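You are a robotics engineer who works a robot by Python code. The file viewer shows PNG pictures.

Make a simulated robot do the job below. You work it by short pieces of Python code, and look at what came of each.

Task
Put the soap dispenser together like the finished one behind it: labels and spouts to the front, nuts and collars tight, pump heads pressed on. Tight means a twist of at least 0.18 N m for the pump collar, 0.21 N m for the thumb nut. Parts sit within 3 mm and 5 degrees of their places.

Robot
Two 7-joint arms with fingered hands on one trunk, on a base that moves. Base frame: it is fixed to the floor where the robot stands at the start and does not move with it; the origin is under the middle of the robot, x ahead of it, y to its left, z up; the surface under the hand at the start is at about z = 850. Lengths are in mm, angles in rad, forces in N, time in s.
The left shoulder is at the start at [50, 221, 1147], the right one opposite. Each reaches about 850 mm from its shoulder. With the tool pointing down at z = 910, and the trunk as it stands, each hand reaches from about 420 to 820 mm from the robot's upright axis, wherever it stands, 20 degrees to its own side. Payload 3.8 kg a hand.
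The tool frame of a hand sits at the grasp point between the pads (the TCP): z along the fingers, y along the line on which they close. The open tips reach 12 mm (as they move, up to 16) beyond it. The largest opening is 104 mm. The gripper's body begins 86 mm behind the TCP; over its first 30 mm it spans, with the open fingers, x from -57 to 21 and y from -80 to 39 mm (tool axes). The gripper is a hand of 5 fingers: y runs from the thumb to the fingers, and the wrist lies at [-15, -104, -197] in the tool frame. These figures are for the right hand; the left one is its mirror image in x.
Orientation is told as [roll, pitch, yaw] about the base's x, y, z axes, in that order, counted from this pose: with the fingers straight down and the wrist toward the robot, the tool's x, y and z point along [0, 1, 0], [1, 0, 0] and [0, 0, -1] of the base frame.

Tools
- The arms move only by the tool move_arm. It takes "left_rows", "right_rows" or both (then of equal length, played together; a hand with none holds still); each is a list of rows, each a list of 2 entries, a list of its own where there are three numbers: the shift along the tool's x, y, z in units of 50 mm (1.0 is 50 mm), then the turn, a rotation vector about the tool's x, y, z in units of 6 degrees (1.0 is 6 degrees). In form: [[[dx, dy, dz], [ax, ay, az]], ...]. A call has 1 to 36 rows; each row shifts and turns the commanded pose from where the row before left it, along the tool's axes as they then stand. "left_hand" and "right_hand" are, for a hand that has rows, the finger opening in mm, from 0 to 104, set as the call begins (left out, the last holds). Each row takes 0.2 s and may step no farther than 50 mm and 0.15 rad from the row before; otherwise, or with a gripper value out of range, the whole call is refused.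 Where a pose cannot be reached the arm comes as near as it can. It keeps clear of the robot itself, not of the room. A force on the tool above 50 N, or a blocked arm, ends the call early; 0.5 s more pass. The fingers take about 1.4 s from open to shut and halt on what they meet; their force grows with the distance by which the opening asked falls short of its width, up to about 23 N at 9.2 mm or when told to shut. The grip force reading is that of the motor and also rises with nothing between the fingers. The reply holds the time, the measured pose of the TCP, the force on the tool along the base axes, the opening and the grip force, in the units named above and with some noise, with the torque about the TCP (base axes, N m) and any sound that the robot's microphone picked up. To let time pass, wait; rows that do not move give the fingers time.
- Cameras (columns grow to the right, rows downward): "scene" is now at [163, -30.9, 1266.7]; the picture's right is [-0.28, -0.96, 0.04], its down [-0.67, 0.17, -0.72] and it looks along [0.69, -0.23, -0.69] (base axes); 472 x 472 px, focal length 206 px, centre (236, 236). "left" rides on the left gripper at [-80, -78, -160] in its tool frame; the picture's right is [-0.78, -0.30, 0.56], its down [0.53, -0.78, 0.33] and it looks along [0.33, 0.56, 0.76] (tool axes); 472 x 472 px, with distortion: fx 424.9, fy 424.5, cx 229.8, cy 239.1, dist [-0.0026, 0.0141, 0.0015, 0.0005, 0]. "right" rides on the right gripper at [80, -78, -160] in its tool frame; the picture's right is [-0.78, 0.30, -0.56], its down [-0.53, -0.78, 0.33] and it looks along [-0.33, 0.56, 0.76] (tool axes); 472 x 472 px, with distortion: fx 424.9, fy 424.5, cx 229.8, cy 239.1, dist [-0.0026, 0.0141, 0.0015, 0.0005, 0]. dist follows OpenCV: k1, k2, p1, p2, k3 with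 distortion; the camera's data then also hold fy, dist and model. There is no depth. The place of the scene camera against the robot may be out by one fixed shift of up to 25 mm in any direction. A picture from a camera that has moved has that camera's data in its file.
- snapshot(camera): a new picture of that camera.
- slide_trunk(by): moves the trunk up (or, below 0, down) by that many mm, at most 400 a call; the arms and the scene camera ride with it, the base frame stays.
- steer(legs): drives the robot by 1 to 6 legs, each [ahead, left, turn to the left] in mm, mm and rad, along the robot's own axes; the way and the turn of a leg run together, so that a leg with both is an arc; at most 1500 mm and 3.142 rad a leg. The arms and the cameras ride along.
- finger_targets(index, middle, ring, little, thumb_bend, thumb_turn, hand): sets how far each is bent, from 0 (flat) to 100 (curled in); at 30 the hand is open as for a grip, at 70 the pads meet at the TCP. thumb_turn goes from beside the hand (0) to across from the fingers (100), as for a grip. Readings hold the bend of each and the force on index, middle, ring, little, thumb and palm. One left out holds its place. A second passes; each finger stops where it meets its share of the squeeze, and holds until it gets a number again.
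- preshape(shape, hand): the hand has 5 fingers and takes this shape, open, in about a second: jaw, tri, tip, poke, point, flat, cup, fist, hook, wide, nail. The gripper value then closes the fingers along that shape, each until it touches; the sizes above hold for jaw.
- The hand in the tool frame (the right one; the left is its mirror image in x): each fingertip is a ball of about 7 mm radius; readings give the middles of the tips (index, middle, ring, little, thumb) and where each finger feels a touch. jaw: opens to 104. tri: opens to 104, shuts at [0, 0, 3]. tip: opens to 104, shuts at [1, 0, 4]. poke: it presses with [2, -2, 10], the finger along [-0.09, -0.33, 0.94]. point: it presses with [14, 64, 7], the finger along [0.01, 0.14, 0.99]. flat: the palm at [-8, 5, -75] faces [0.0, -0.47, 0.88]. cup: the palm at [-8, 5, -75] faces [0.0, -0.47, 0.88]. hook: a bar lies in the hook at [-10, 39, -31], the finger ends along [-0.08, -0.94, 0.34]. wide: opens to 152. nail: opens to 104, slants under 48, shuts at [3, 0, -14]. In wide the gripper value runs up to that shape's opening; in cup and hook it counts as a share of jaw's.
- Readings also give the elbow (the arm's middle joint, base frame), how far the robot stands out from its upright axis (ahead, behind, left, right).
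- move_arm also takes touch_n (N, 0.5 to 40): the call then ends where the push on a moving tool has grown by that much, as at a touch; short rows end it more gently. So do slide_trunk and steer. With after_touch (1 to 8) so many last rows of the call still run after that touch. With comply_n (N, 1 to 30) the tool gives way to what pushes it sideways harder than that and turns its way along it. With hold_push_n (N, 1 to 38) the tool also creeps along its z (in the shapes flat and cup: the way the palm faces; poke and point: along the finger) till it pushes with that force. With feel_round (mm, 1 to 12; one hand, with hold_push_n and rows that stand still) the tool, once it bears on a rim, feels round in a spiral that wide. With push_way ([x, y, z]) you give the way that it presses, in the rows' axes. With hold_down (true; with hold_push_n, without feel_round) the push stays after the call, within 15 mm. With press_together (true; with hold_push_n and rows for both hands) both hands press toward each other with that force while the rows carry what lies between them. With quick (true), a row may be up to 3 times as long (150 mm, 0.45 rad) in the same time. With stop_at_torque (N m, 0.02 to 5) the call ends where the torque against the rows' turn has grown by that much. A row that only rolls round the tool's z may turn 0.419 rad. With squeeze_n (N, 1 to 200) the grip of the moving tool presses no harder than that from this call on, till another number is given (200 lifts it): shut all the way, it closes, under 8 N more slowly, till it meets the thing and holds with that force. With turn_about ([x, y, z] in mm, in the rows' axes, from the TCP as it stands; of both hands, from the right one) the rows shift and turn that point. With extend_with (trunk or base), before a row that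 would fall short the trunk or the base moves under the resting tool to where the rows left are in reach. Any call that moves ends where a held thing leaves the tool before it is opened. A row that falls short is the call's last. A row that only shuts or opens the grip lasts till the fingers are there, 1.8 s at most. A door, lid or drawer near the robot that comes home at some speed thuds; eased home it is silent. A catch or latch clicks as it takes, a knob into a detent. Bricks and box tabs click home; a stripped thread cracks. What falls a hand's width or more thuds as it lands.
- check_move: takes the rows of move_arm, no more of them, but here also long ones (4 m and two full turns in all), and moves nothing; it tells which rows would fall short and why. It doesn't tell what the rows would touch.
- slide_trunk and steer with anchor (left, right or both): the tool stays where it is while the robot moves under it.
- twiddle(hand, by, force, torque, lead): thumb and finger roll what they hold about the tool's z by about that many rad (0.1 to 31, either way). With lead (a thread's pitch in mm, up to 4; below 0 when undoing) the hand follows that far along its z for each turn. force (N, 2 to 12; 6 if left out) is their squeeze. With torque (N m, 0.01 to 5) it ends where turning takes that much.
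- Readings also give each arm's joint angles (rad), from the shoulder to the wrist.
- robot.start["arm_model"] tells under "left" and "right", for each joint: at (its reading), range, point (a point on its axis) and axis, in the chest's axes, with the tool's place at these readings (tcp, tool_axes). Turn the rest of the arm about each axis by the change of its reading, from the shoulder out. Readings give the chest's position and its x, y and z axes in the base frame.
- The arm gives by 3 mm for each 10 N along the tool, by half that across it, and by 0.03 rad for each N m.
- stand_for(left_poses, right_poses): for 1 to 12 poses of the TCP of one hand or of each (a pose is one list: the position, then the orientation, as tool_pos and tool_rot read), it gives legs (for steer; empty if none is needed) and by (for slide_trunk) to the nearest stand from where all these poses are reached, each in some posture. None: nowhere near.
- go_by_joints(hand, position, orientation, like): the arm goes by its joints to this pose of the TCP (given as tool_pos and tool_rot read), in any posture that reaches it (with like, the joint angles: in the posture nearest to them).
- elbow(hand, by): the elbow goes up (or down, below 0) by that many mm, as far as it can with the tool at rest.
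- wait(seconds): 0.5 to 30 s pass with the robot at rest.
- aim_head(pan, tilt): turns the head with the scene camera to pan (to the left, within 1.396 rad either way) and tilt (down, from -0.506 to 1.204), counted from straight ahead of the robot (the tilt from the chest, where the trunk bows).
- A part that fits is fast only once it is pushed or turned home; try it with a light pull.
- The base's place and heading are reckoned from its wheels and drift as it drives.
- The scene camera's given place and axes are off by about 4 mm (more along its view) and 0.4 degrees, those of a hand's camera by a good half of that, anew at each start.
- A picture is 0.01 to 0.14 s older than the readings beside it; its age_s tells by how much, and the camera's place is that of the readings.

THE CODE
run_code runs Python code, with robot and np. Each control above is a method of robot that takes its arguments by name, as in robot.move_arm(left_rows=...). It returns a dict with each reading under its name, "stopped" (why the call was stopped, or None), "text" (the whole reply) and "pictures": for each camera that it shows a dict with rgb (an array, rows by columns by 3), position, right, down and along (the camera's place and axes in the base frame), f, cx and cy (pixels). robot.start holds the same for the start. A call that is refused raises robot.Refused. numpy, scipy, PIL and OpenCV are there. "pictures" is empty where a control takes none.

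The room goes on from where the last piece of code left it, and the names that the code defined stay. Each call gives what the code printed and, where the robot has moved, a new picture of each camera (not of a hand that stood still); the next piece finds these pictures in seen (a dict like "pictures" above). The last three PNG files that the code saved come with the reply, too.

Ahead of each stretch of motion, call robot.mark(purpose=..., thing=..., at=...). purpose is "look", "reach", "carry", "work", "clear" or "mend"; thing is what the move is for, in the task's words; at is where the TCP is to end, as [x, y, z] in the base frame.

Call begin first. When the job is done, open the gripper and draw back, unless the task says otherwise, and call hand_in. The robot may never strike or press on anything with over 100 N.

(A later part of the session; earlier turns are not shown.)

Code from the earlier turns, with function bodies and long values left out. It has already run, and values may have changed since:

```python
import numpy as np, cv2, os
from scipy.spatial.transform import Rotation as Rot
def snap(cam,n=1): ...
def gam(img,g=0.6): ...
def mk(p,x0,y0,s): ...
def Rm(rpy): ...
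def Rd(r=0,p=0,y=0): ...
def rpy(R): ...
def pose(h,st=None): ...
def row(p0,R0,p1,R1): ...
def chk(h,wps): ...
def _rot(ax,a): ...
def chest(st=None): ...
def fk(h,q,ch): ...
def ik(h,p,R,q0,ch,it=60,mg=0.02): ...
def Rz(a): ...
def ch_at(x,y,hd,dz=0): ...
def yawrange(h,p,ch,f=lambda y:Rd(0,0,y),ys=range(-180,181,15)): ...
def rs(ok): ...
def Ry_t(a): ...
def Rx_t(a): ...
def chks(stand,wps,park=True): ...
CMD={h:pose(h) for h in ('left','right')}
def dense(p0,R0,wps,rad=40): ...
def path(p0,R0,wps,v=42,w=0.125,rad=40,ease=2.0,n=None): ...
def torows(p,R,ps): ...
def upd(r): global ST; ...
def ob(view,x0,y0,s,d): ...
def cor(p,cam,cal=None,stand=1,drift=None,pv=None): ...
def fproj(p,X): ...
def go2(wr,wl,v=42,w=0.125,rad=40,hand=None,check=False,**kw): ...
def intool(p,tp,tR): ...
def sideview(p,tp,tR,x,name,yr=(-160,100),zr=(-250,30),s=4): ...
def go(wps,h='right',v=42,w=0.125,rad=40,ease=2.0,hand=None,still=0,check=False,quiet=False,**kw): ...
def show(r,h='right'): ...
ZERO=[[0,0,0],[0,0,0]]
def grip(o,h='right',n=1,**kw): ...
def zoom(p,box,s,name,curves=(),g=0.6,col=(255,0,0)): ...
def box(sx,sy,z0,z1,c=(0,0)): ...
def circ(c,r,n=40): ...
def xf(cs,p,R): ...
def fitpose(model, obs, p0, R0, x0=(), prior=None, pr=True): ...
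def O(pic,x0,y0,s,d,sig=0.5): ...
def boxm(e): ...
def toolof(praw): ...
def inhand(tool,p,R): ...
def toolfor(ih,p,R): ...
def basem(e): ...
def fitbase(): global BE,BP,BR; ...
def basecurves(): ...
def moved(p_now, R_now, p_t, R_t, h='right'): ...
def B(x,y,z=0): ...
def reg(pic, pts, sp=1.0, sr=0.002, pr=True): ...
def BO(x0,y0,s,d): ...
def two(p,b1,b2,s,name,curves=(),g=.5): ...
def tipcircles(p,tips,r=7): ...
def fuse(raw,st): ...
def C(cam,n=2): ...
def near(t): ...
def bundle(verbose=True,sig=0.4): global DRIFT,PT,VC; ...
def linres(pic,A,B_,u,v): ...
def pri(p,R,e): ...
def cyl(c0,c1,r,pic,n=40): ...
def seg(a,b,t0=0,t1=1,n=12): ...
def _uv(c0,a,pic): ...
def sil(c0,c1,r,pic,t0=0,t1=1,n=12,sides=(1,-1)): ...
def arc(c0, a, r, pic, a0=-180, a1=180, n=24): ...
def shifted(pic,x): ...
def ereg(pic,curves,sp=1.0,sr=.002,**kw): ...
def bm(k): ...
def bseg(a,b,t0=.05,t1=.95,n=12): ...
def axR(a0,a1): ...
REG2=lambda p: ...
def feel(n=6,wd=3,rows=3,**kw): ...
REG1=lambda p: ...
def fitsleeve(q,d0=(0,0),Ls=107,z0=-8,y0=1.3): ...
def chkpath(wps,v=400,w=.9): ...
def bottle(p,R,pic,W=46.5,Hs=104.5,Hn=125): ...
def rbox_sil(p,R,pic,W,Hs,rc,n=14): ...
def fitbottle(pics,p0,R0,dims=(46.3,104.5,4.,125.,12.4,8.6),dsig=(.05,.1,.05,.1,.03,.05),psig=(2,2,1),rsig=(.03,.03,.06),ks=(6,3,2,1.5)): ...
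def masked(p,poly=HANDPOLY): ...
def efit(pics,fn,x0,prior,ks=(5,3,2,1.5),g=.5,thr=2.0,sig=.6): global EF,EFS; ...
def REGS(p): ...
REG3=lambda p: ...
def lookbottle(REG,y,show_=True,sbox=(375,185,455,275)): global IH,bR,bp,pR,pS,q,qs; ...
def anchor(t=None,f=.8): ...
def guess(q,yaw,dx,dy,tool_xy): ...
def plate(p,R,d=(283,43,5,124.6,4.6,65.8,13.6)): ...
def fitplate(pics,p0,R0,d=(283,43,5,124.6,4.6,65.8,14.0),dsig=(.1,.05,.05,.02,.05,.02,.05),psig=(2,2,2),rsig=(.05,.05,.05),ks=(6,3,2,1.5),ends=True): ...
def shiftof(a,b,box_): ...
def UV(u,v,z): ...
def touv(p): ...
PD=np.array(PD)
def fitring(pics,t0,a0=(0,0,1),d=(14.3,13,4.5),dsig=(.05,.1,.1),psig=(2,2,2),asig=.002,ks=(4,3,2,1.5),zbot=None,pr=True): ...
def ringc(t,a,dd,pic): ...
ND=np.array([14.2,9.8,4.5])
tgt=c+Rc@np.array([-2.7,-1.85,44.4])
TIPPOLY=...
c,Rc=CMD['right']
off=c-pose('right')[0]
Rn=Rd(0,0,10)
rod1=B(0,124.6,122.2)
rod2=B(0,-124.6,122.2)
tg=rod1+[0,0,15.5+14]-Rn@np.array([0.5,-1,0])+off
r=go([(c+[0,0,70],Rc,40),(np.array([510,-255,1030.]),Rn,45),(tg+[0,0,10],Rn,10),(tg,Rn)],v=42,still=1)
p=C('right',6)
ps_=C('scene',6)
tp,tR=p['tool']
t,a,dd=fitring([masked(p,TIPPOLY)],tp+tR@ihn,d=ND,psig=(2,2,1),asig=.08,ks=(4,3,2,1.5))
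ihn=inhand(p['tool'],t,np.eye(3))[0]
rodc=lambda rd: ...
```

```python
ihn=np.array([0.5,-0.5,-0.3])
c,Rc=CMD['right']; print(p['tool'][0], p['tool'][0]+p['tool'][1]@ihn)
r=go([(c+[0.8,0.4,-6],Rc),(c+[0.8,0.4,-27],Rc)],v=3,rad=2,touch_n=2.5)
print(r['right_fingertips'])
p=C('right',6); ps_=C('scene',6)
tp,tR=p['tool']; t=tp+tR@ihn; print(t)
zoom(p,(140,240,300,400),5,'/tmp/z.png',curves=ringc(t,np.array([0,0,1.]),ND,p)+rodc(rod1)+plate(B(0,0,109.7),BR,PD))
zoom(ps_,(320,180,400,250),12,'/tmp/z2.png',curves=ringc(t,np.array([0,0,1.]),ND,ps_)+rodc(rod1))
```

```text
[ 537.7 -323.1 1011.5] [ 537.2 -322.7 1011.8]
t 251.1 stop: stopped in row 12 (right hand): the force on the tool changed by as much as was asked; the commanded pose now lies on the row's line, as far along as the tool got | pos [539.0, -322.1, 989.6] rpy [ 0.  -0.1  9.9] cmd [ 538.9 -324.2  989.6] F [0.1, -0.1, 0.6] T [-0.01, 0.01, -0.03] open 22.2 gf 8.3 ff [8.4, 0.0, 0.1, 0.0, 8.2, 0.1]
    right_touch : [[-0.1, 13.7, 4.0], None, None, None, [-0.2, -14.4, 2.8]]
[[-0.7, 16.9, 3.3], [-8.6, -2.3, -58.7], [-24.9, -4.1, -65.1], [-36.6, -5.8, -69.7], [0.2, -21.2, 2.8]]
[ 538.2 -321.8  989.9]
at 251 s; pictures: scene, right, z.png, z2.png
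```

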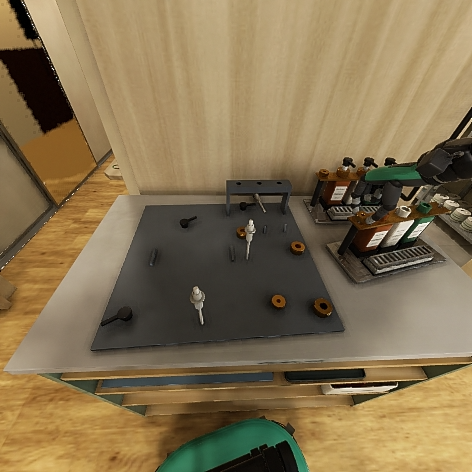

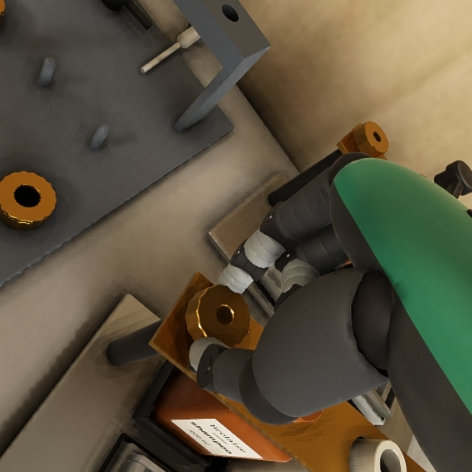

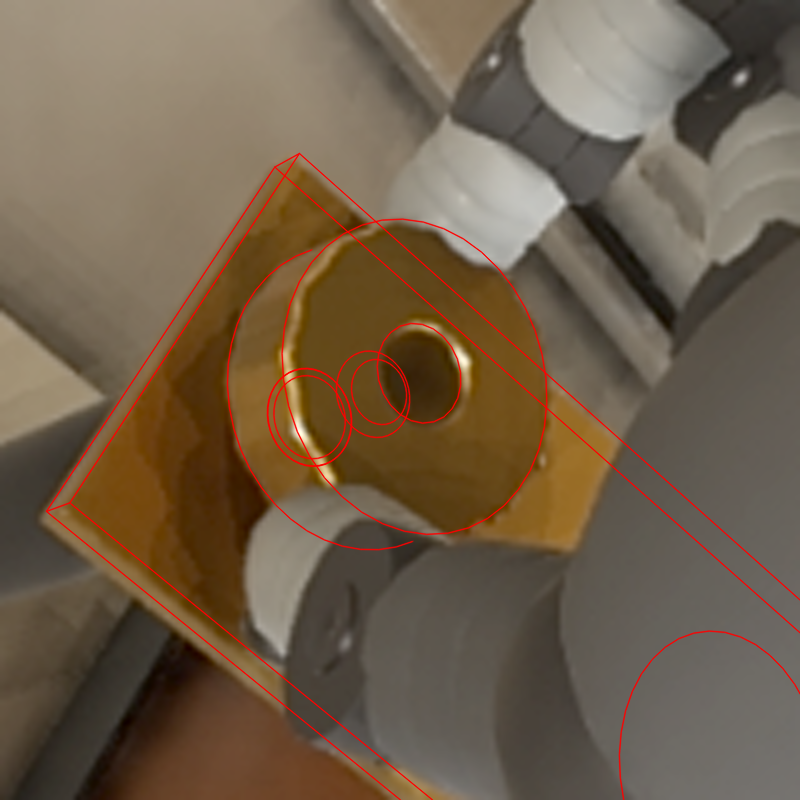

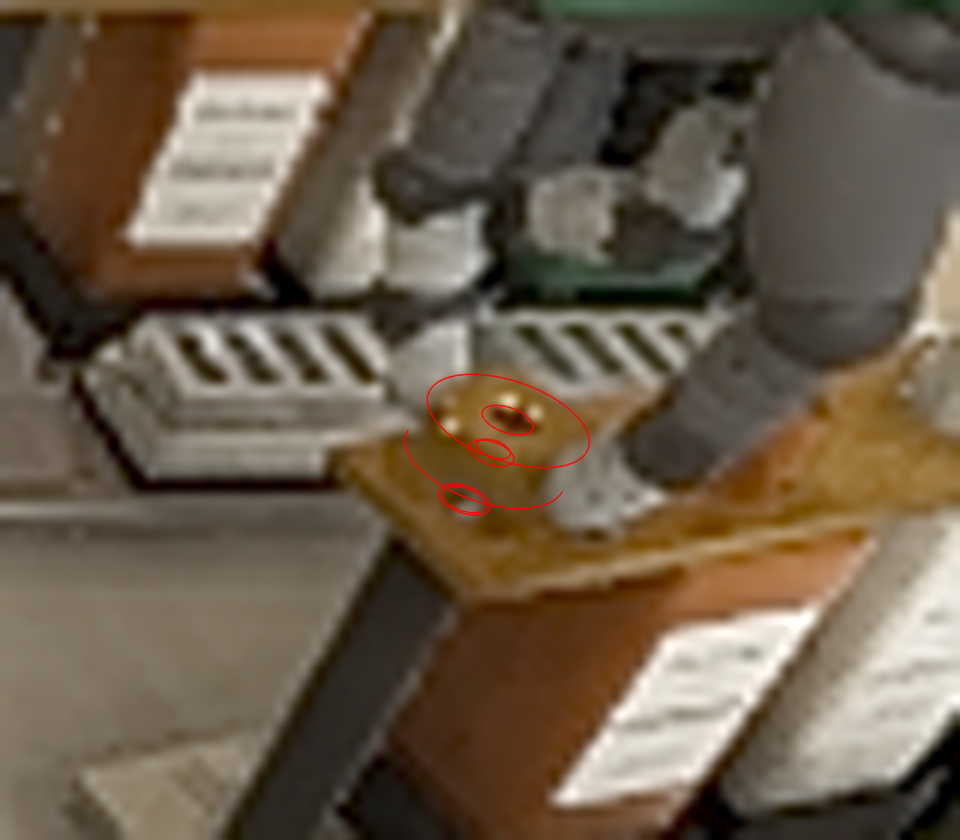

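```python
robot.mark(purpose='work',thing='thumb nut',at=[538,-322,986])
r=upd(robot.twiddle(hand='right',by=25,force=7,torque=0.30,lead=1.25)); show(r)
print([l for l in r['text'].split('\n') if not l.startswith(('left','right_','chest','trunk','robot','stands','head','t:'))])
print(r['right_fingertips'])
p=C('right',6); ps_=C('scene',6)
tp,tR=p['tool']; t=np.r_[rod1[:2],986.8]; print(tp)
zoom(p,(140,240,300,400),5,'/tmp/z.png',curves=ringc(t,np.array([0,0,1.]),ND,p)+rodc(rod1)+plate(B(0,0,109.7),BR,PD))
zoom(ps_,(320,180,400,250),12,'/tmp/z2.png',curves=ringc(t,np.array([0,0,1.]),ND,ps_))
```

```text
t 335.3 stop: None | pos [527.1, -330.2, 983.6] rpy [  0.2  -0.1 -60. ] cmd [ 538.9 -324.2  989.6] F [-0.3, 0.1, 0.1] T [0.02, 0.02, 0.02] open 28.0 gf 0.1 ff [0.0, 0.0, 0.0, 0.1, 0.0, 0.0]
    left_mean force : [0.1, -0.04, 0.2]
    right_mean force : [-1.21, -0.75, -0.22]
    fingers rolled : 22.742
    strokes : 31
['fingers rolled: 22.742', 'strokes: 31']
[[0.0, 22.3, 4.4], [-9.1, -4.4, -47.1], [-25.3, -7.4, -55.0], [-37.3, -8.0, -61.8], [-0.4, -23.4, 2.8]]
[ 527.3 -330.2  984. ]
at 335 s; pictures: scene, right, z.png, z2.png
```

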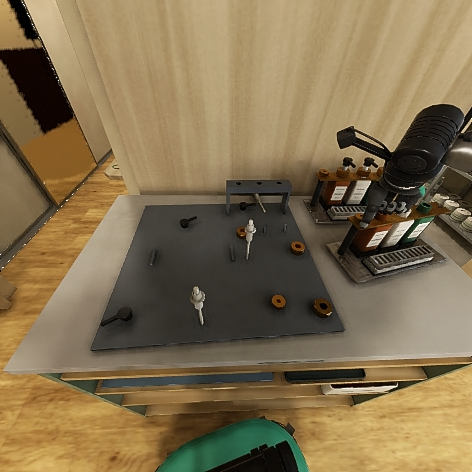

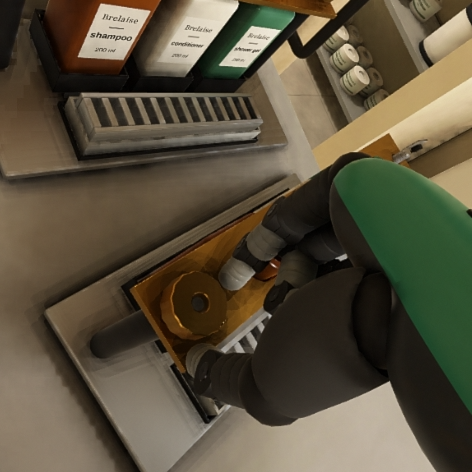

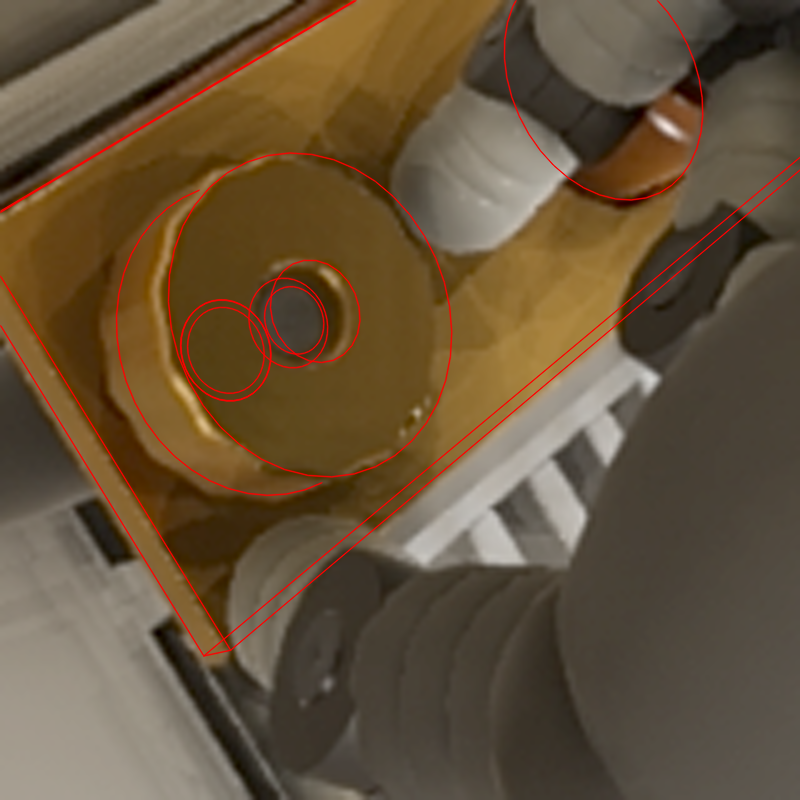

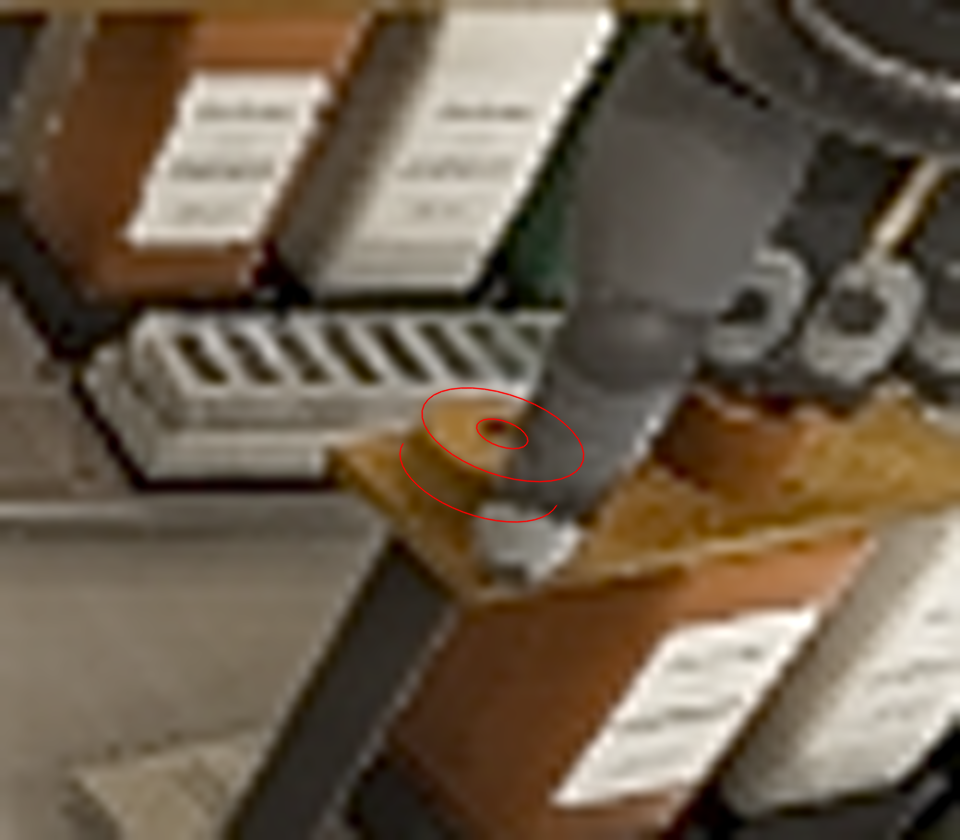

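```python
print(r['text'])
CMD['right']=pose('right')
t,a,dd=fitring([p],np.r_[rod1[:2],985],d=(14.4,9.8,4.5),dsig=(.2,.3,.2),psig=(1,1,2),ks=(4,3,2,1.5))
res=fitplate([masked(p,np.array([[150,260],[215,250],[250,195],[330,150],[472,140],[472,472],[180,430],[160,330]],np.float32))],B(0,0,109.7),BR,d=PD,psig=(1,1,1),rsig=(0.002,0.002,0.005),ks=(3,2,1.5))
zoom(p,(0,150,330,472),3,'/tmp/z.png',curves=plate(res[0],res[1],PD)+basecurves()[:12])
```

```text
t: 335.3
left_tool_pos: [487.1, 470.2, 1098.0]
left_tool_rot: [-0.001, -0.003, -1.397]
left_force: [-0.2, 0.3, -0.3]
left_mean force: [0.1, -0.04, 0.2]
left_torque: [0.03, 0.04, -0.01]
left_opening: 0.2
left_grasp_force: 0.0
left_shape: fist
left_bend: [100.0, 100.0, 100.0, 100.0, 86.0, 85.0]
left_finger forces: [0.0, 0.0, 0.0, 0.0, 0.0, 0.0]
left_fingertips: [[-6.7, -6.4, -56.3], [7.7, -7.1, -58.3], [24.4, -9.5, -62.6], [37.4, -9.1, -66.1], [-19.8, 17.9, -19.4]]
left_joint angles: [1.206, 1.499, -0.609, 1.669, 2.201, -1.751, -1.042]
left_elbow: [186.1, 590.2, 1151.4]
right_tool_pos: [527.1, -330.2, 983.6]
right_tool_rot: [0.003, -0.002, -1.047]
right_force: [-0.3, 0.1, 0.1]
right_mean force: [-1.21, -0.75, -0.22]
right_torque: [0.02, 0.02, 0.02]
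right_opening: 28.0
right_grasp_force: 0.1
right_shape: tip
right_bend: [58.0, 93.0, 95.0, 97.0, 59.0, 100.0]
right_finger forces: [0.0, 0.0, 0.0, 0.1, 0.0, 0.0]
right_fingertips: [[0.0, 22.3, 4.4], [-9.1, -4.4, -47.1], [-25.3, -7.4, -55.0], [-37.3, -8.0, -61.8], [-0.4, -23.4, 2.8]]
right_joint angles: [1.112, 1.499, -0.845, 2.194, 0.958, -1.766, 1.623]
right_elbow: [192.7, -429.2, 1139.6]
trunk travel left (down, up): [-225.0, 231.0]
robot x, y, heading: [95.1, 81.7, -0.002]
stands out: [473.0, 384.0, 567.0, 579.0]
chest position: [104.8, 80.3, 1152.2]
chest axes: [[0.99, 0.0014, -0.1409], [-0.0014, 1.0, 0.0], [0.1409, 0.0002, 0.99]]
head pan, tilt: [-0.288, 0.628]
fingers rolled: 22.742
strokes: 31
efit: 68/72 pts, median |res| 0.41 px, within .7px 65%
  ring top [538.0, -322.4, 984.3] axis deg [-0.0, -0.0] dims [14.19, 10.22, 4.18]
efit: 19/196 pts, median |res| 0.06 px, within .7px 100%
  plate [ 537.5 -446.2  970.5] [-0.06, -0.01, -0.16] [280.   43.4   5.  124.6   4.7  65.8  13.8]
at 335 s; pictures: z.png
```

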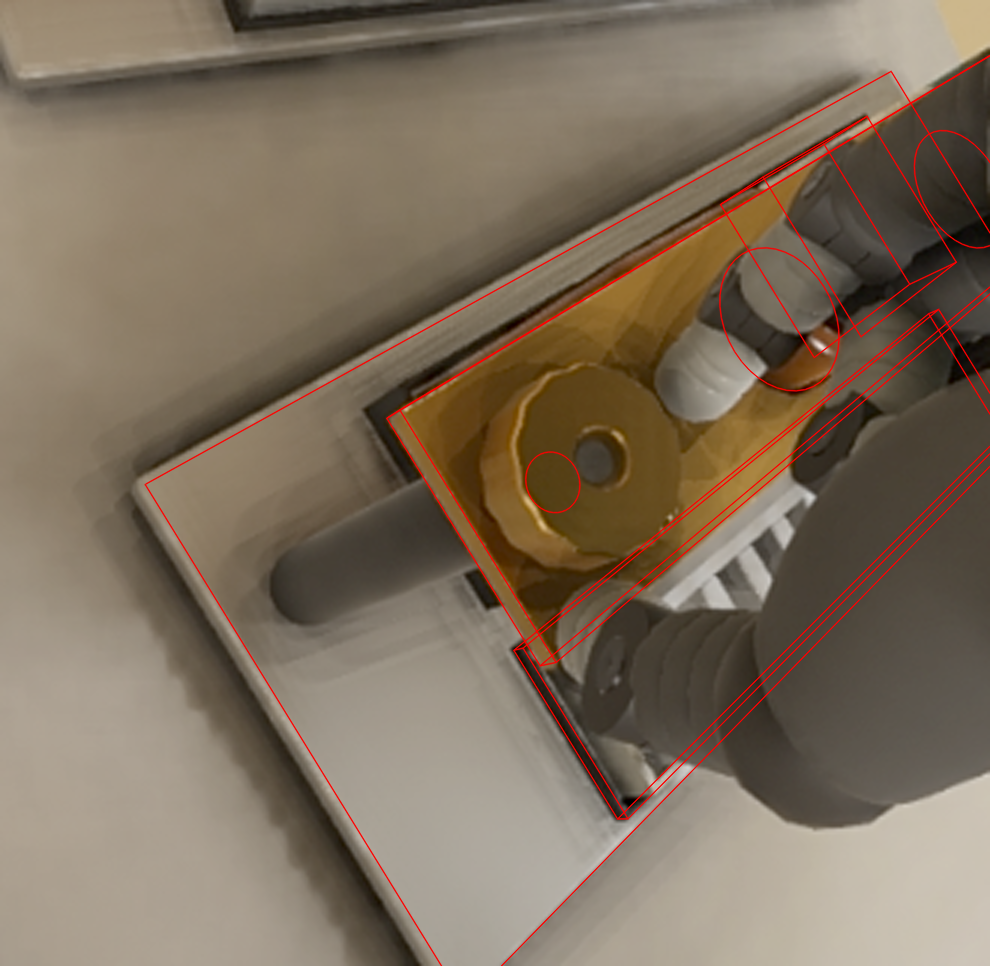

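```python
def turnrows(deg,step=0.4,dz=0.):
    n=int(np.ceil(abs(np.radians(deg))/step)); return [[[0,0,dz/n/50],[0,0,deg/n/6]]]*n
def chk(rows):
    t=robot.check_move(right_rows=rows)['text']; return ' | '.join(l for l in t.split('\n') if 'fingertips' not in l)
c,Rc=CMD['right']
N1=np.array([538.0,-322.3,983.3])
def rowto(p0,R0,p1,R1): return [list(R0.T@(p1-p0)/50),list(np.degrees(Rot.from_matrix(R0.T@R1).as_rotvec())/6)]
first=[rowto(c,Rc,N1,Rd(0,0,-60))]
print(chk(first+turnrows(100,0.2)))
print(chk(first+turnrows(-240,0.2)))
print(robot.start['arm_model']['right'])
```

```text
right hand would fall short: row 10 (row 10: joint 3, 7 at its end (1 is at the shoulder); short by 2.0 mm and 0.105 rad; another posture of the arm reaches the last pose; with extend_with the robot looks for a place from which the rows are in reach)
every row is in reach
{'at': [0.83497, 1.9614, -0.12828, 2.14117, 1.86715, -1.30219, 0.49585], 'range': [[-1.15192, 2.96706], [-0.40143, 2.56563], [-2.56563, 2.56563], [0.03491, 2.51327], [-2.86234, 2.86234], [-2.00713, 2.00713], [-3.00197, 3.00197]], 'point': [[39.7, -152.0, 0.2], [39.7, -221.0, 0.3], [15.0, -302.0, 22.6], [-20.4, -492.4, 94.3], [67.1, -468.1, 154.6], [242.5, -365.9, 247.0], [281.5, -365.9, 208.2]], 'axis': [[0.0, -1.0, 0.0001], [-0.6711, -0.0001, -0.7414], [-0.2823, -0.9247, 0.2556], [-0.5941, 0.3777, 0.7102], [0.7864, 0.4583, 0.4141], [0.3352, -0.8798, 0.3371], [0.7089, -0.0001, -0.7053]], 'slides': [False, False, False, False, False, False, False], 'tcp': [373.8, -350.9, 66.5], 'tool_axes': [[0.0004, 1.0, 0.0002], [0.9899, -0.0004, 0.1417], [0.1417, 0.0001, -0.9899]]}
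at 335 s; pictures: scene
```

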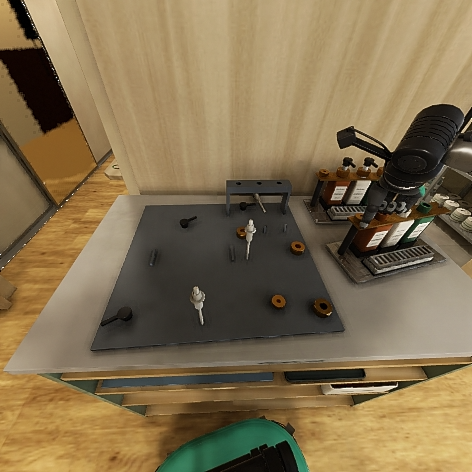

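```python
robot.mark(purpose='mend',thing='thumb nut',at=[538,-322,983])
r=go([(N1+[-3,-2,0],Rd(0,0,-45),3),(N1+[0,-1,0],Rd(0,0,10))],v=5,w=0.14,hand=40,still=1)
p=C('right',4)
t,a,dd=fitring([masked(p,TIPPOLY)],np.r_[rod1[:2],984.5],d=(14.3,9.9,4.4),psig=(2,2,1),ks=(4,3,2,1.5))
print(inhand(p['tool'],t,np.eye(3))[0])
zoom(p,(140,240,300,400),5,'/tmp/z.png',curves=ringc(t,a,dd,p))
```

```text
t 337.9 stop: None | pos [539.5, -323.7, 984.6] rpy [-0.1 -0.3 10.2] cmd [ 538.  -323.3  983.3] F [-0.7, 0.1, -0.8] T [0.0, 0.01, -0.04] open 37.9 gf 0.1 ff [0.0, 0.1, 0.0, 0.0, 0.1, 0.0]
efit: 67/72 pts, median |res| 0.25 px, within .7px 90%
  ring top [538.7, -322.1, 985.1] axis deg [0.0, 0.0] dims [14.32, 9.91, 4.32]
[ 1.9 -0.3 -0.1]
at 338 s; pictures: scene, right, z.png
```

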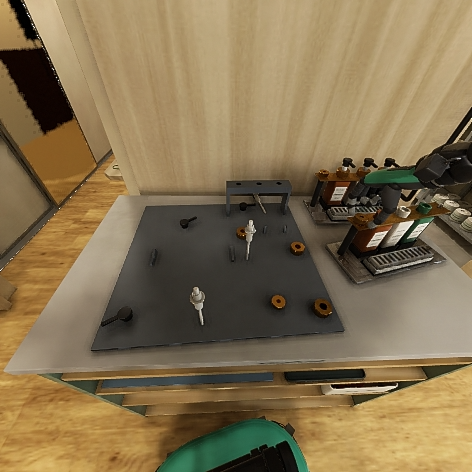

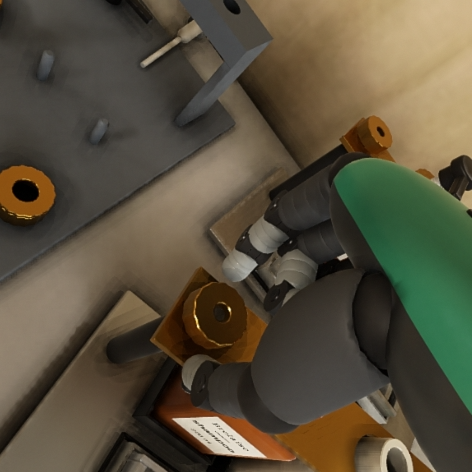

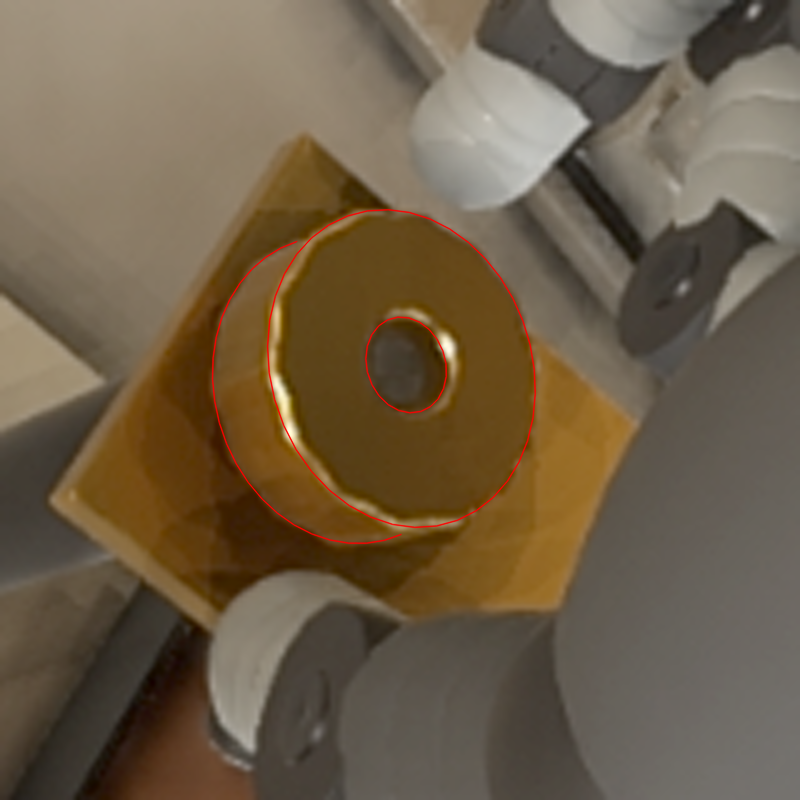

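```python
c,Rc=CMD['right']
r=go([(c+Rc@np.array([1.4,0.3,1.2]),Rc)],v=3,hand=0,still=5,squeeze_n=20)
print(r['right_fingertips'])
def turn(deg,step=0.1,dz=0.,tq=None,still=0,about=None,**kw):
    p0,R0=CMD['right']; rows=turnrows(deg,step,dz)+[ZERO]*still
    if tq: kw['stop_at_torque']=tq
    if about is not None: kw['turn_about']=list(about)
    r=upd(robot.move_arm(right_rows=rows,**kw))
    pm,Rm_=pose('right')
    if r['stopped']: CMD['right']=(pm,Rm_)
    else:
        R1=R0@Rot.from_euler('z',deg,degrees=True).as_matrix(); ab=np.zeros(3) if about is None else np.array(about,float)
        CMD['right']=(p0+R0@ab-R1@ab+R0@[0,0,dz],R1)
    show(r); print('    tips',[r['right_fingertips'][k] for k in (0,1,4)]); return r
robot.mark(purpose='work',thing='thumb nut',at=[538,-322,983])
r=turn(60,step=0.07,tq=0.28)
```

```text
t 339.5 stop: None | pos [539.7, -322.1, 982.2] rpy [-0.1 -0.4 10.1] cmd [ 538.1 -321.9  982.1] F [0.8, 1.3, -0.4] T [0.01, -0.04, 0.02] open 19.9 gf 20.1 ff [19.0, 0.0, 0.0, 0.1, 18.0, 0.0]
    left_mean force : [0.13, -0.06, -0.18]
    right_mean force : [0.59, 0.48, 0.15]
    right_touch : [[-0.1, 14.3, 3.5], None, None, None, [-0.2, -15.3, 3.1]]
[[1.0, 16.6, 4.3], [-9.3, -4.1, -54.9], [-24.1, -7.1, -61.9], [-36.4, -8.3, -68.3], [-1.3, -19.4, 3.4]]
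t 343.3 stop: stopped in row 13 (right hand): the torque grew by the amount asked; the commanded pose is now the measured one | pos [539.8, -321.9, 982.3] rpy [  0.2  -0.1 -35.6] cmd [ 539.8 -321.9  982.3] F [-2.1, -2.3, -0.2] T [0.0, 0.0, 0.31] open 19.4 gf 19.6 ff [20.8, 0.0, 0.1, 0.0, 22.3, 0.1]
    right_touch : [[-0.5, 13.3, 3.2], None, None, None, [1.3, -13.8, 2.8]]
    tips [[0.5, 17.2, 3.2], [-8.7, -1.7, -59.3], [0.2, -19.2, 2.1]]
at 343 s; pictures: scene, right
```

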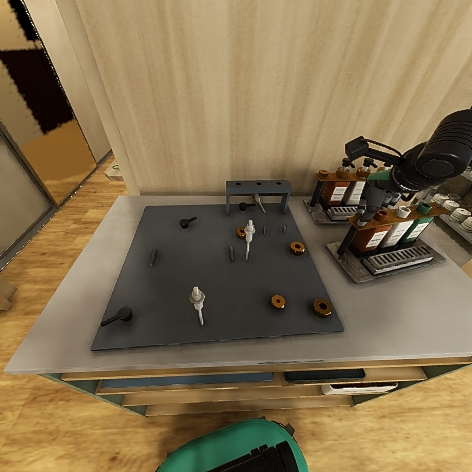

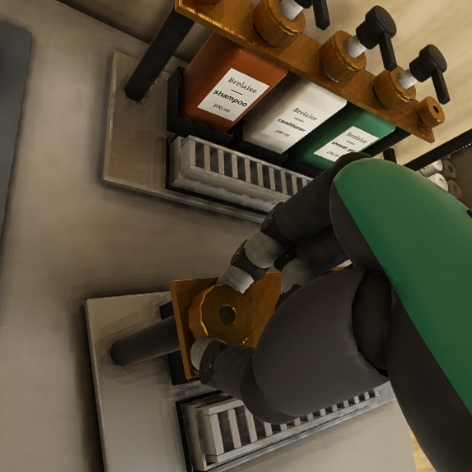

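```python
def tq(n=8):
    T=[];F=[]
    for i in range(n):
        s=robot.snapshot(camera='right')
        if 'right_torque' not in s: return None
        T.append(s['right_torque']);F.append(s['right_force'])
    return np.mean(T,0).round(3).tolist(),np.std(T,0).round(3).tolist(),np.mean(F,0).round(2).tolist()
print(tq())
nB=np.array([446.2,-95,873.5])
c,Rc=CMD['right']
for y in (30,45,60):
    print(y,chkpath([(c+[0,0,45],Rc),(np.r_[nB[:2]+[15,-30],1010],Rd(0,0,y)),(nB,Rd(0,0,y)),(np.r_[nB[:2]+[15,-30],1010],Rd(0,0,y)),(rod2+[0,0,50],Rd(0,0,140)),(rod2,Rd(0,0,140)),(rod2,Rd(0,0,0)),(rod2,Rd(0,0,-120))]))
```

```text
None
30 right hand would fall short: row 2, 3, 4, 5, 6, 7 (row 2: joint 4 at its end (1 is at the shoulder); short by 10.0 mm and 0.052 rad; another posture of the arm reaches the last pose; with extend_with the robot looks for a place from which the rows are in reach)
45 right hand would fall short: row 5, 6, 7 (row 5: joint 3, 6 at its end (1 is at the shoulder); short by 115.0 mm and 0.419 rad; another posture of the arm reaches the last pose; with extend_with the robot looks for a place from which the rows are in reach)
60 right hand would fall short: row 5, 6, 7 (row 5: joint 3, 6 at its end (1 is at the shoulder); short by 122.0 mm and 0.367 rad; another posture of the arm reaches the last pose; with extend_with the robot looks for a place from which the rows are in reach)
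at 343 s; pictures: scene
```

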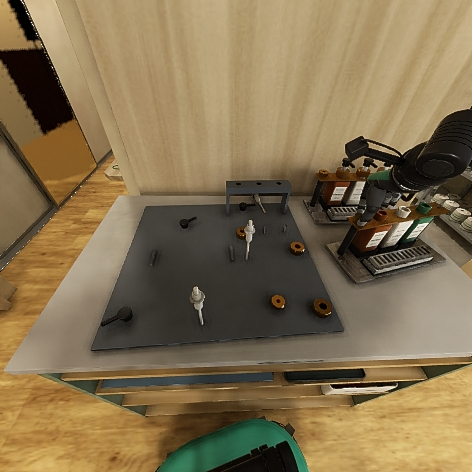

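```python
for y0 in (60,80,100,120):
    print(y0,chkpath([(c+[0,0,45],Rc),(np.r_[nB[:2]+[15,-30],1010],Rd(0,0,55)),(nB,Rd(0,0,55)),(np.r_[nB[:2]+[15,-30],1010],Rd(0,0,55)),(rod2+[0,0,50],Rd(0,0,y0)),(rod2,Rd(0,0,y0)),(rod2,Rd(0,0,0)),(rod2,Rd(0,0,-90)),(rod2,Rd(0,0,-130)),(rod2,Rd(0,0,-160)),(rod2,Rd(0,0,-180))]))
```

```text
60 right hand would fall short: row 5, 6, 11 (row 5: the arm is stretched; short by 17.0 mm and 0.0 rad; no clear posture reaches the last pose from here; it does with the base 100.0 mm ahead and 0.0 to the left; it does with the tool turned by [0.0, -0.524, 0.0] rad about the base axes; with extend_wi
80 right hand would fall short: row 5, 6, 7, 11 (row 5: joint 6 at its end (1 is at the shoulder); short by 49.0 mm and 0.035 rad; no clear posture reaches the last pose from here; it does with the base 100.0 mm ahead and 0.0 to the left; it does with the tool turned by [0.0, -0.524, 0.0] rad about the
100 right hand would fall short: row 5, 6, 7, 11 (row 5: joint 6 at its end (1 is at the shoulder); short by 73.0 mm and 0.122 rad; no clear posture reaches the last pose from here; it does with the base 100.0 mm ahead and 0.0 to the left; it does with the tool turned by [0.0, -0.524, 0.0] rad about the
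120 right hand would fall short: row 5, 6, 7, 11 (row 5: joint 3, 6 at its end (1 is at the shoulder); short by 93.0 mm and 0.227 rad; no clear posture reaches the last pose from here; it does with the base 100.0 mm ahead and 0.0 to the left; it does with the tool turned by [0.0, -0.524, 0.0] rad about
at 343 s; pictures: scene
```

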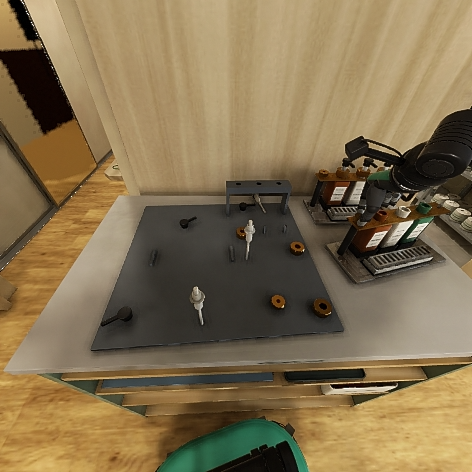

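```python
robot.mark(purpose='clear',thing='thumb nut',at=[538,-322,1020])
r=grip(42,n=1)
c,Rc=CMD['right']
robot.mark(purpose='reach',thing='thumb nut',at=[446,-95,872])
Rb=Rd(0,0,55)
wps=[(c+[0,0,36],Rc,18),(np.array([490,-190,1005.]),Rd(0,0,25),60),(nB+[0,-1,50],Rb,25),(nB+[0,-1,20],Rb)]
if go(wps,check=True):
    r=go(wps,still=1)
    p=C('right',4)
    t,a,dd=fitring([masked(p,TIPPOLY)],nB,d=(14.3,9.9,4.4),psig=(3,3,1),ks=(6,4,2,1.5))
    ihn=inhand(p['tool'],t,np.eye(3))[0]; print(ihn)
    zoom(p,(120,240,300,420),5,'/tmp/z.png',curves=ringc(t,a,dd,p))
```

```text
t 345.0 stop: None | pos [539.2, -322.4, 982.8] rpy [  0.2  -0.2 -36. ] cmd [ 539.8 -321.9  982.3] F [-0.7, -0.3, 0.6] T [-0.02, -0.03, -0.01] open 42.3 gf 0.0 ff [0.0, 0.1, 0.0, 0.0, 0.0, 0.1]
    left_mean force : [0.14, -0.14, -0.08]
    right_mean force : [-0.17, -0.44, -0.19]
    tips [[-0.6, 27.9, 4.3], [-8.7, -3.8, -47.2], [-24.0, -8.0, -57.0], [-36.5, -9.3, -61.9], [0.5, -29.2, 3.2]]
17 rows: every row is in reach
t 349.1 stop: None | pos [447.7, -97.4, 893.3] rpy [-0.3  0.3 54.8] cmd [446.2 -96.  893.5] F [0.4, -0.4, -0.3] T [-0.01, 0.04, -0.01] open 42.0 gf 0.0 ff [0.1, 0.1, 0.0, 0.0, 0.0, 0.0]
efit: 69/72 pts, median |res| 0.28 px, within .7px 88%
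  ring top [446.0, -95.7, 873.6] axis deg [-0.0, -0.0] dims [14.3, 9.89, 4.41]
[ 2.4  0.9 20.2]
at 349 s; pictures: scene, right, z.png
```

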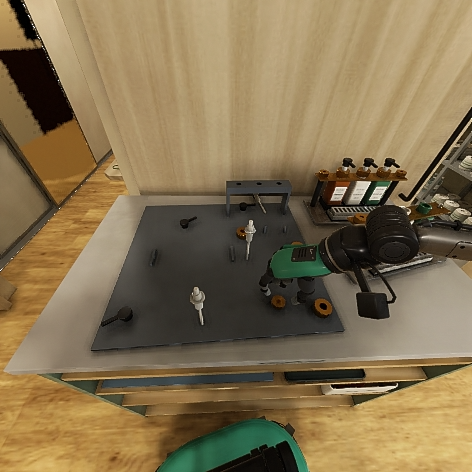

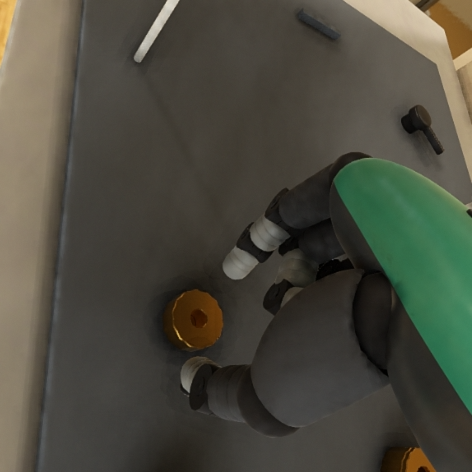

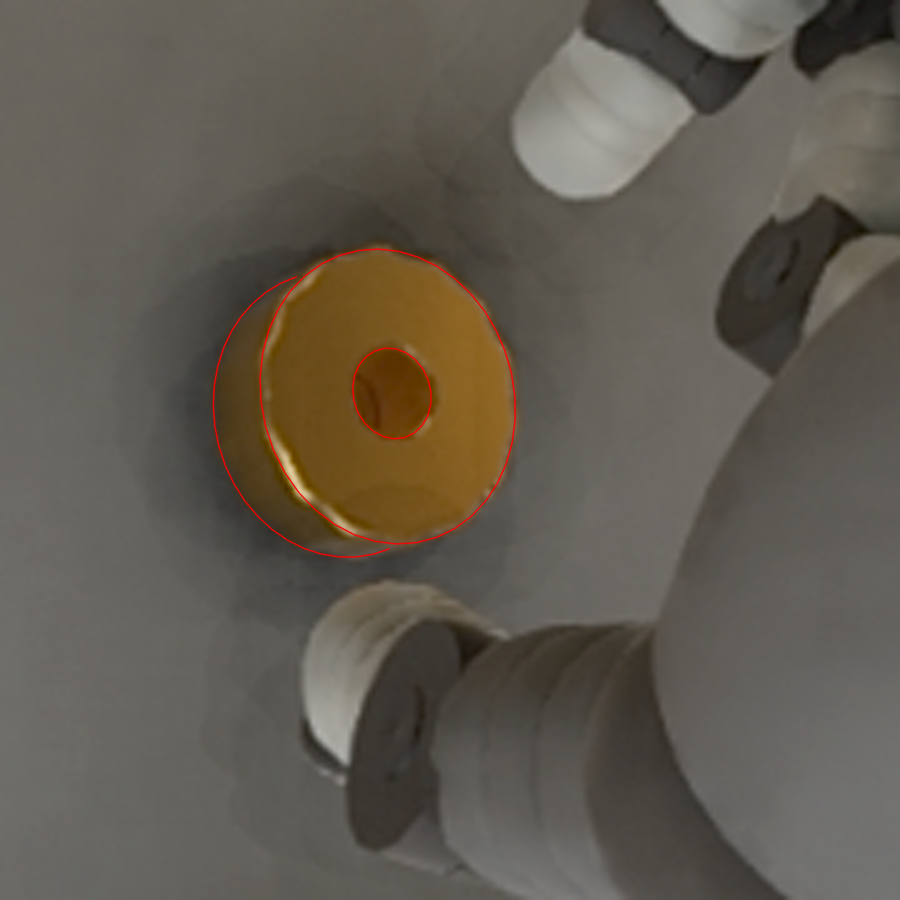

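```python
ND=np.array([14.3,9.9,4.4])
c,Rc=CMD['right']
r=go([(c+Rc@(ihn-[0.4,-0.6,-1.0]),Rc)],v=9)
r=grip(0,n=1,squeeze_n=9)
p=C('right',4)
t,a,dd=fitring([masked(p,TIPPOLY)],t,d=ND,psig=(3,3,1),ks=(5,3,2,1.5))
ihn=inhand(p['tool'],t,np.eye(3))[0]; print(ihn)
zoom(p,(140,240,300,400),5,'/tmp/z.png',curves=ringc(t,a,dd,p))
c,Rc=CMD['right']
for y in (30,40,50):
    Rn=Rd(0,0,y); tg=rod2+[0,0,14+12]
    wps=[(c+[0,0,80],Rc,45),(np.array([480,-220,1030.]),Rd(0,0,45),70),(tg+[-3,25,18],Rn,20),(tg,Rn)]
    go(wps,check=True)
```

```text
t 350.3 stop: None | pos [447.0, -93.0, 871.9] rpy [-0.2  0.3 54.8] cmd [445.4 -93.6 872.3] F [0.7, -0.3, 0.0] T [0.01, 0.0, 0.01] open 42.0 gf 0.1 ff [0.1, 0.0, 0.0, 0.0, 0.0, 0.0]
t 351.6 stop: None | pos [447.1, -93.2, 872.1] rpy [-0.2  0.3 54.8] cmd [445.4 -93.6 872.3] F [0.3, -0.4, 0.8] T [0.0, -0.01, -0.03] open 22.3 gf 8.7 ff [7.2, 0.0, 0.0, 0.1, 7.2, 0.0]
    left_mean force : [-0.12, -0.1, 0.07]
    right_mean force : [0.04, -0.2, 0.13]
    right_touch : [[1.0, 12.3, 4.3], None, None, None, [-1.4, -15.5, 3.1]]
    tips [[-0.9, 16.8, 3.5], [-8.7, -4.5, -50.2], [-25.4, -7.6, -58.8], [-36.3, -7.6, -63.7], [0.2, -19.9, 2.9]]
efit: 66/72 pts, median |res| 0.44 px, within .7px 67%
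  ring top [446.5, -95.3, 872.8] axis deg [0.0, 0.0] dims [14.27, 9.93, 4.41]
[-0.5 -1.8 -0.7]
16 rows: every row is in reach
16 rows: every row is in reach
16 rows: every row is in reach
at 352 s; pictures: scene, right, z.png
```

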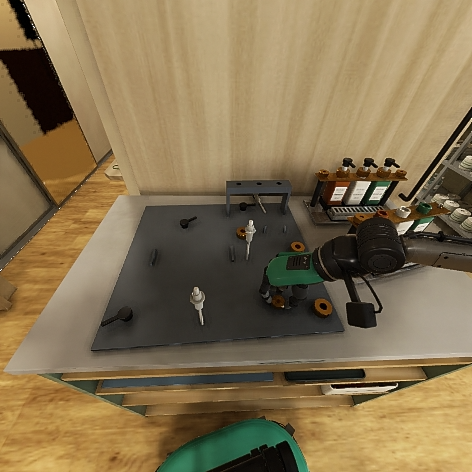

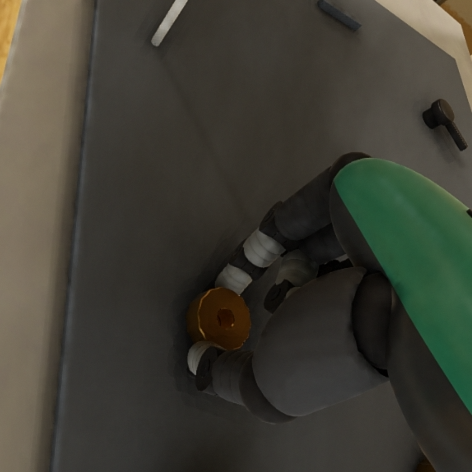

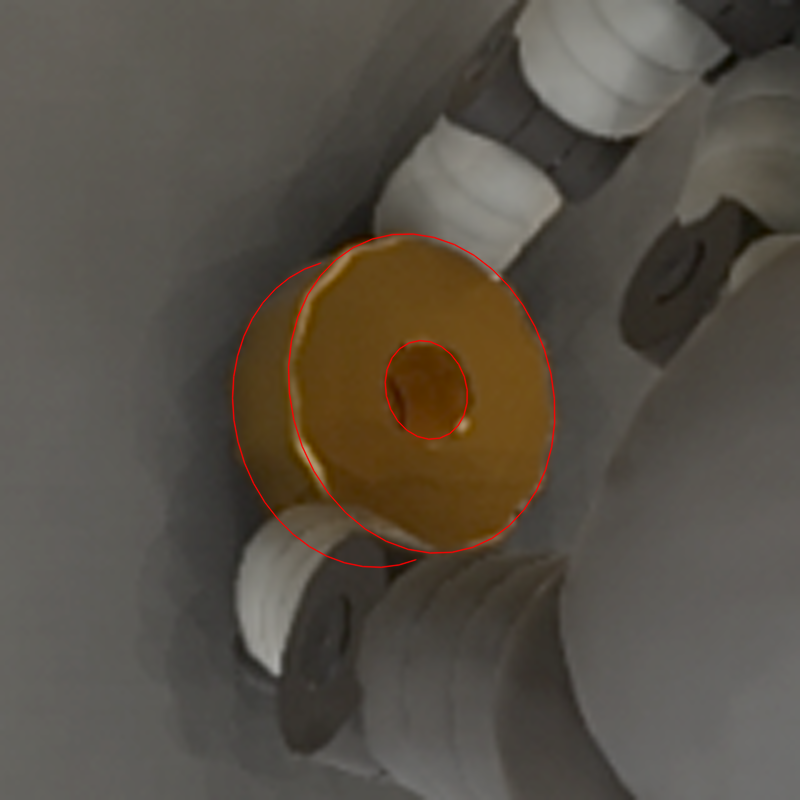

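```python
robot.mark(purpose='carry',thing='thumb nut',at=[537,-571,989])
Rn=Rd(0,0,40); tg=rod2+[0,0,14+13]-Rn@np.array([-0.3,-1.3,0])
wps=[(c+[0,0,80],Rc,45),(np.array([480,-220,1030.]),Rd(0,0,45),70),(tg+[-3,25,16],Rn,20),(tg,Rn)]
r=go(wps,still=1)
p=C('right',6); ps_=C('scene',6)
tp,tR=p['tool']
t,a,dd=fitring([masked(p,TIPPOLY)],tp+tR@ihn,d=ND,psig=(2,2,.5),asig=.03,ks=(4,3,2,1.5))
ihn=inhand(p['tool'],t,np.eye(3))[0]; print(ihn,tp,rod2)
zoom(p,(120,240,300,420),5,'/tmp/z.png',curves=ringc(t,a,dd,p)+rodc(rod2)+plate(B(0,0,109.7),BR,PD))
zoom(ps_,(400,170,470,240),12,'/tmp/z2.png',curves=ringc(t,a,dd,ps_)+rodc(rod2)+plate(B(0,0,109.7),BR,PD))
```

```text
t 355.4 stop: None | pos [533.2, -569.2, 1010.5] rpy [-0.1  0.  39.5] cmd [ 537.2 -570.2 1010.4] F [-0.4, 0.1, -0.7] T [-0.02, 0.01, 0.03] open 21.9 gf 9.2 ff [8.2, 0.1, 0.0, 0.1, 8.4, 0.0]
    right_touch : [[1.9, 12.1, 4.4], None, None, None, [0.3, -15.1, 3.5]]
efit: 62/72 pts, median |res| 0.42 px, within .7px 79%
  ring top [533.4, -570.9, 1011.2] axis deg [3.3, 1.6] dims [14.26, 9.91, 4.4]
[-1.2 -1.  -0.5] [ 533.4 -569.3 1010.7] [ 536.4 -571.2  983.4]
at 355 s; pictures: scene, right, z.png, z2.png
```

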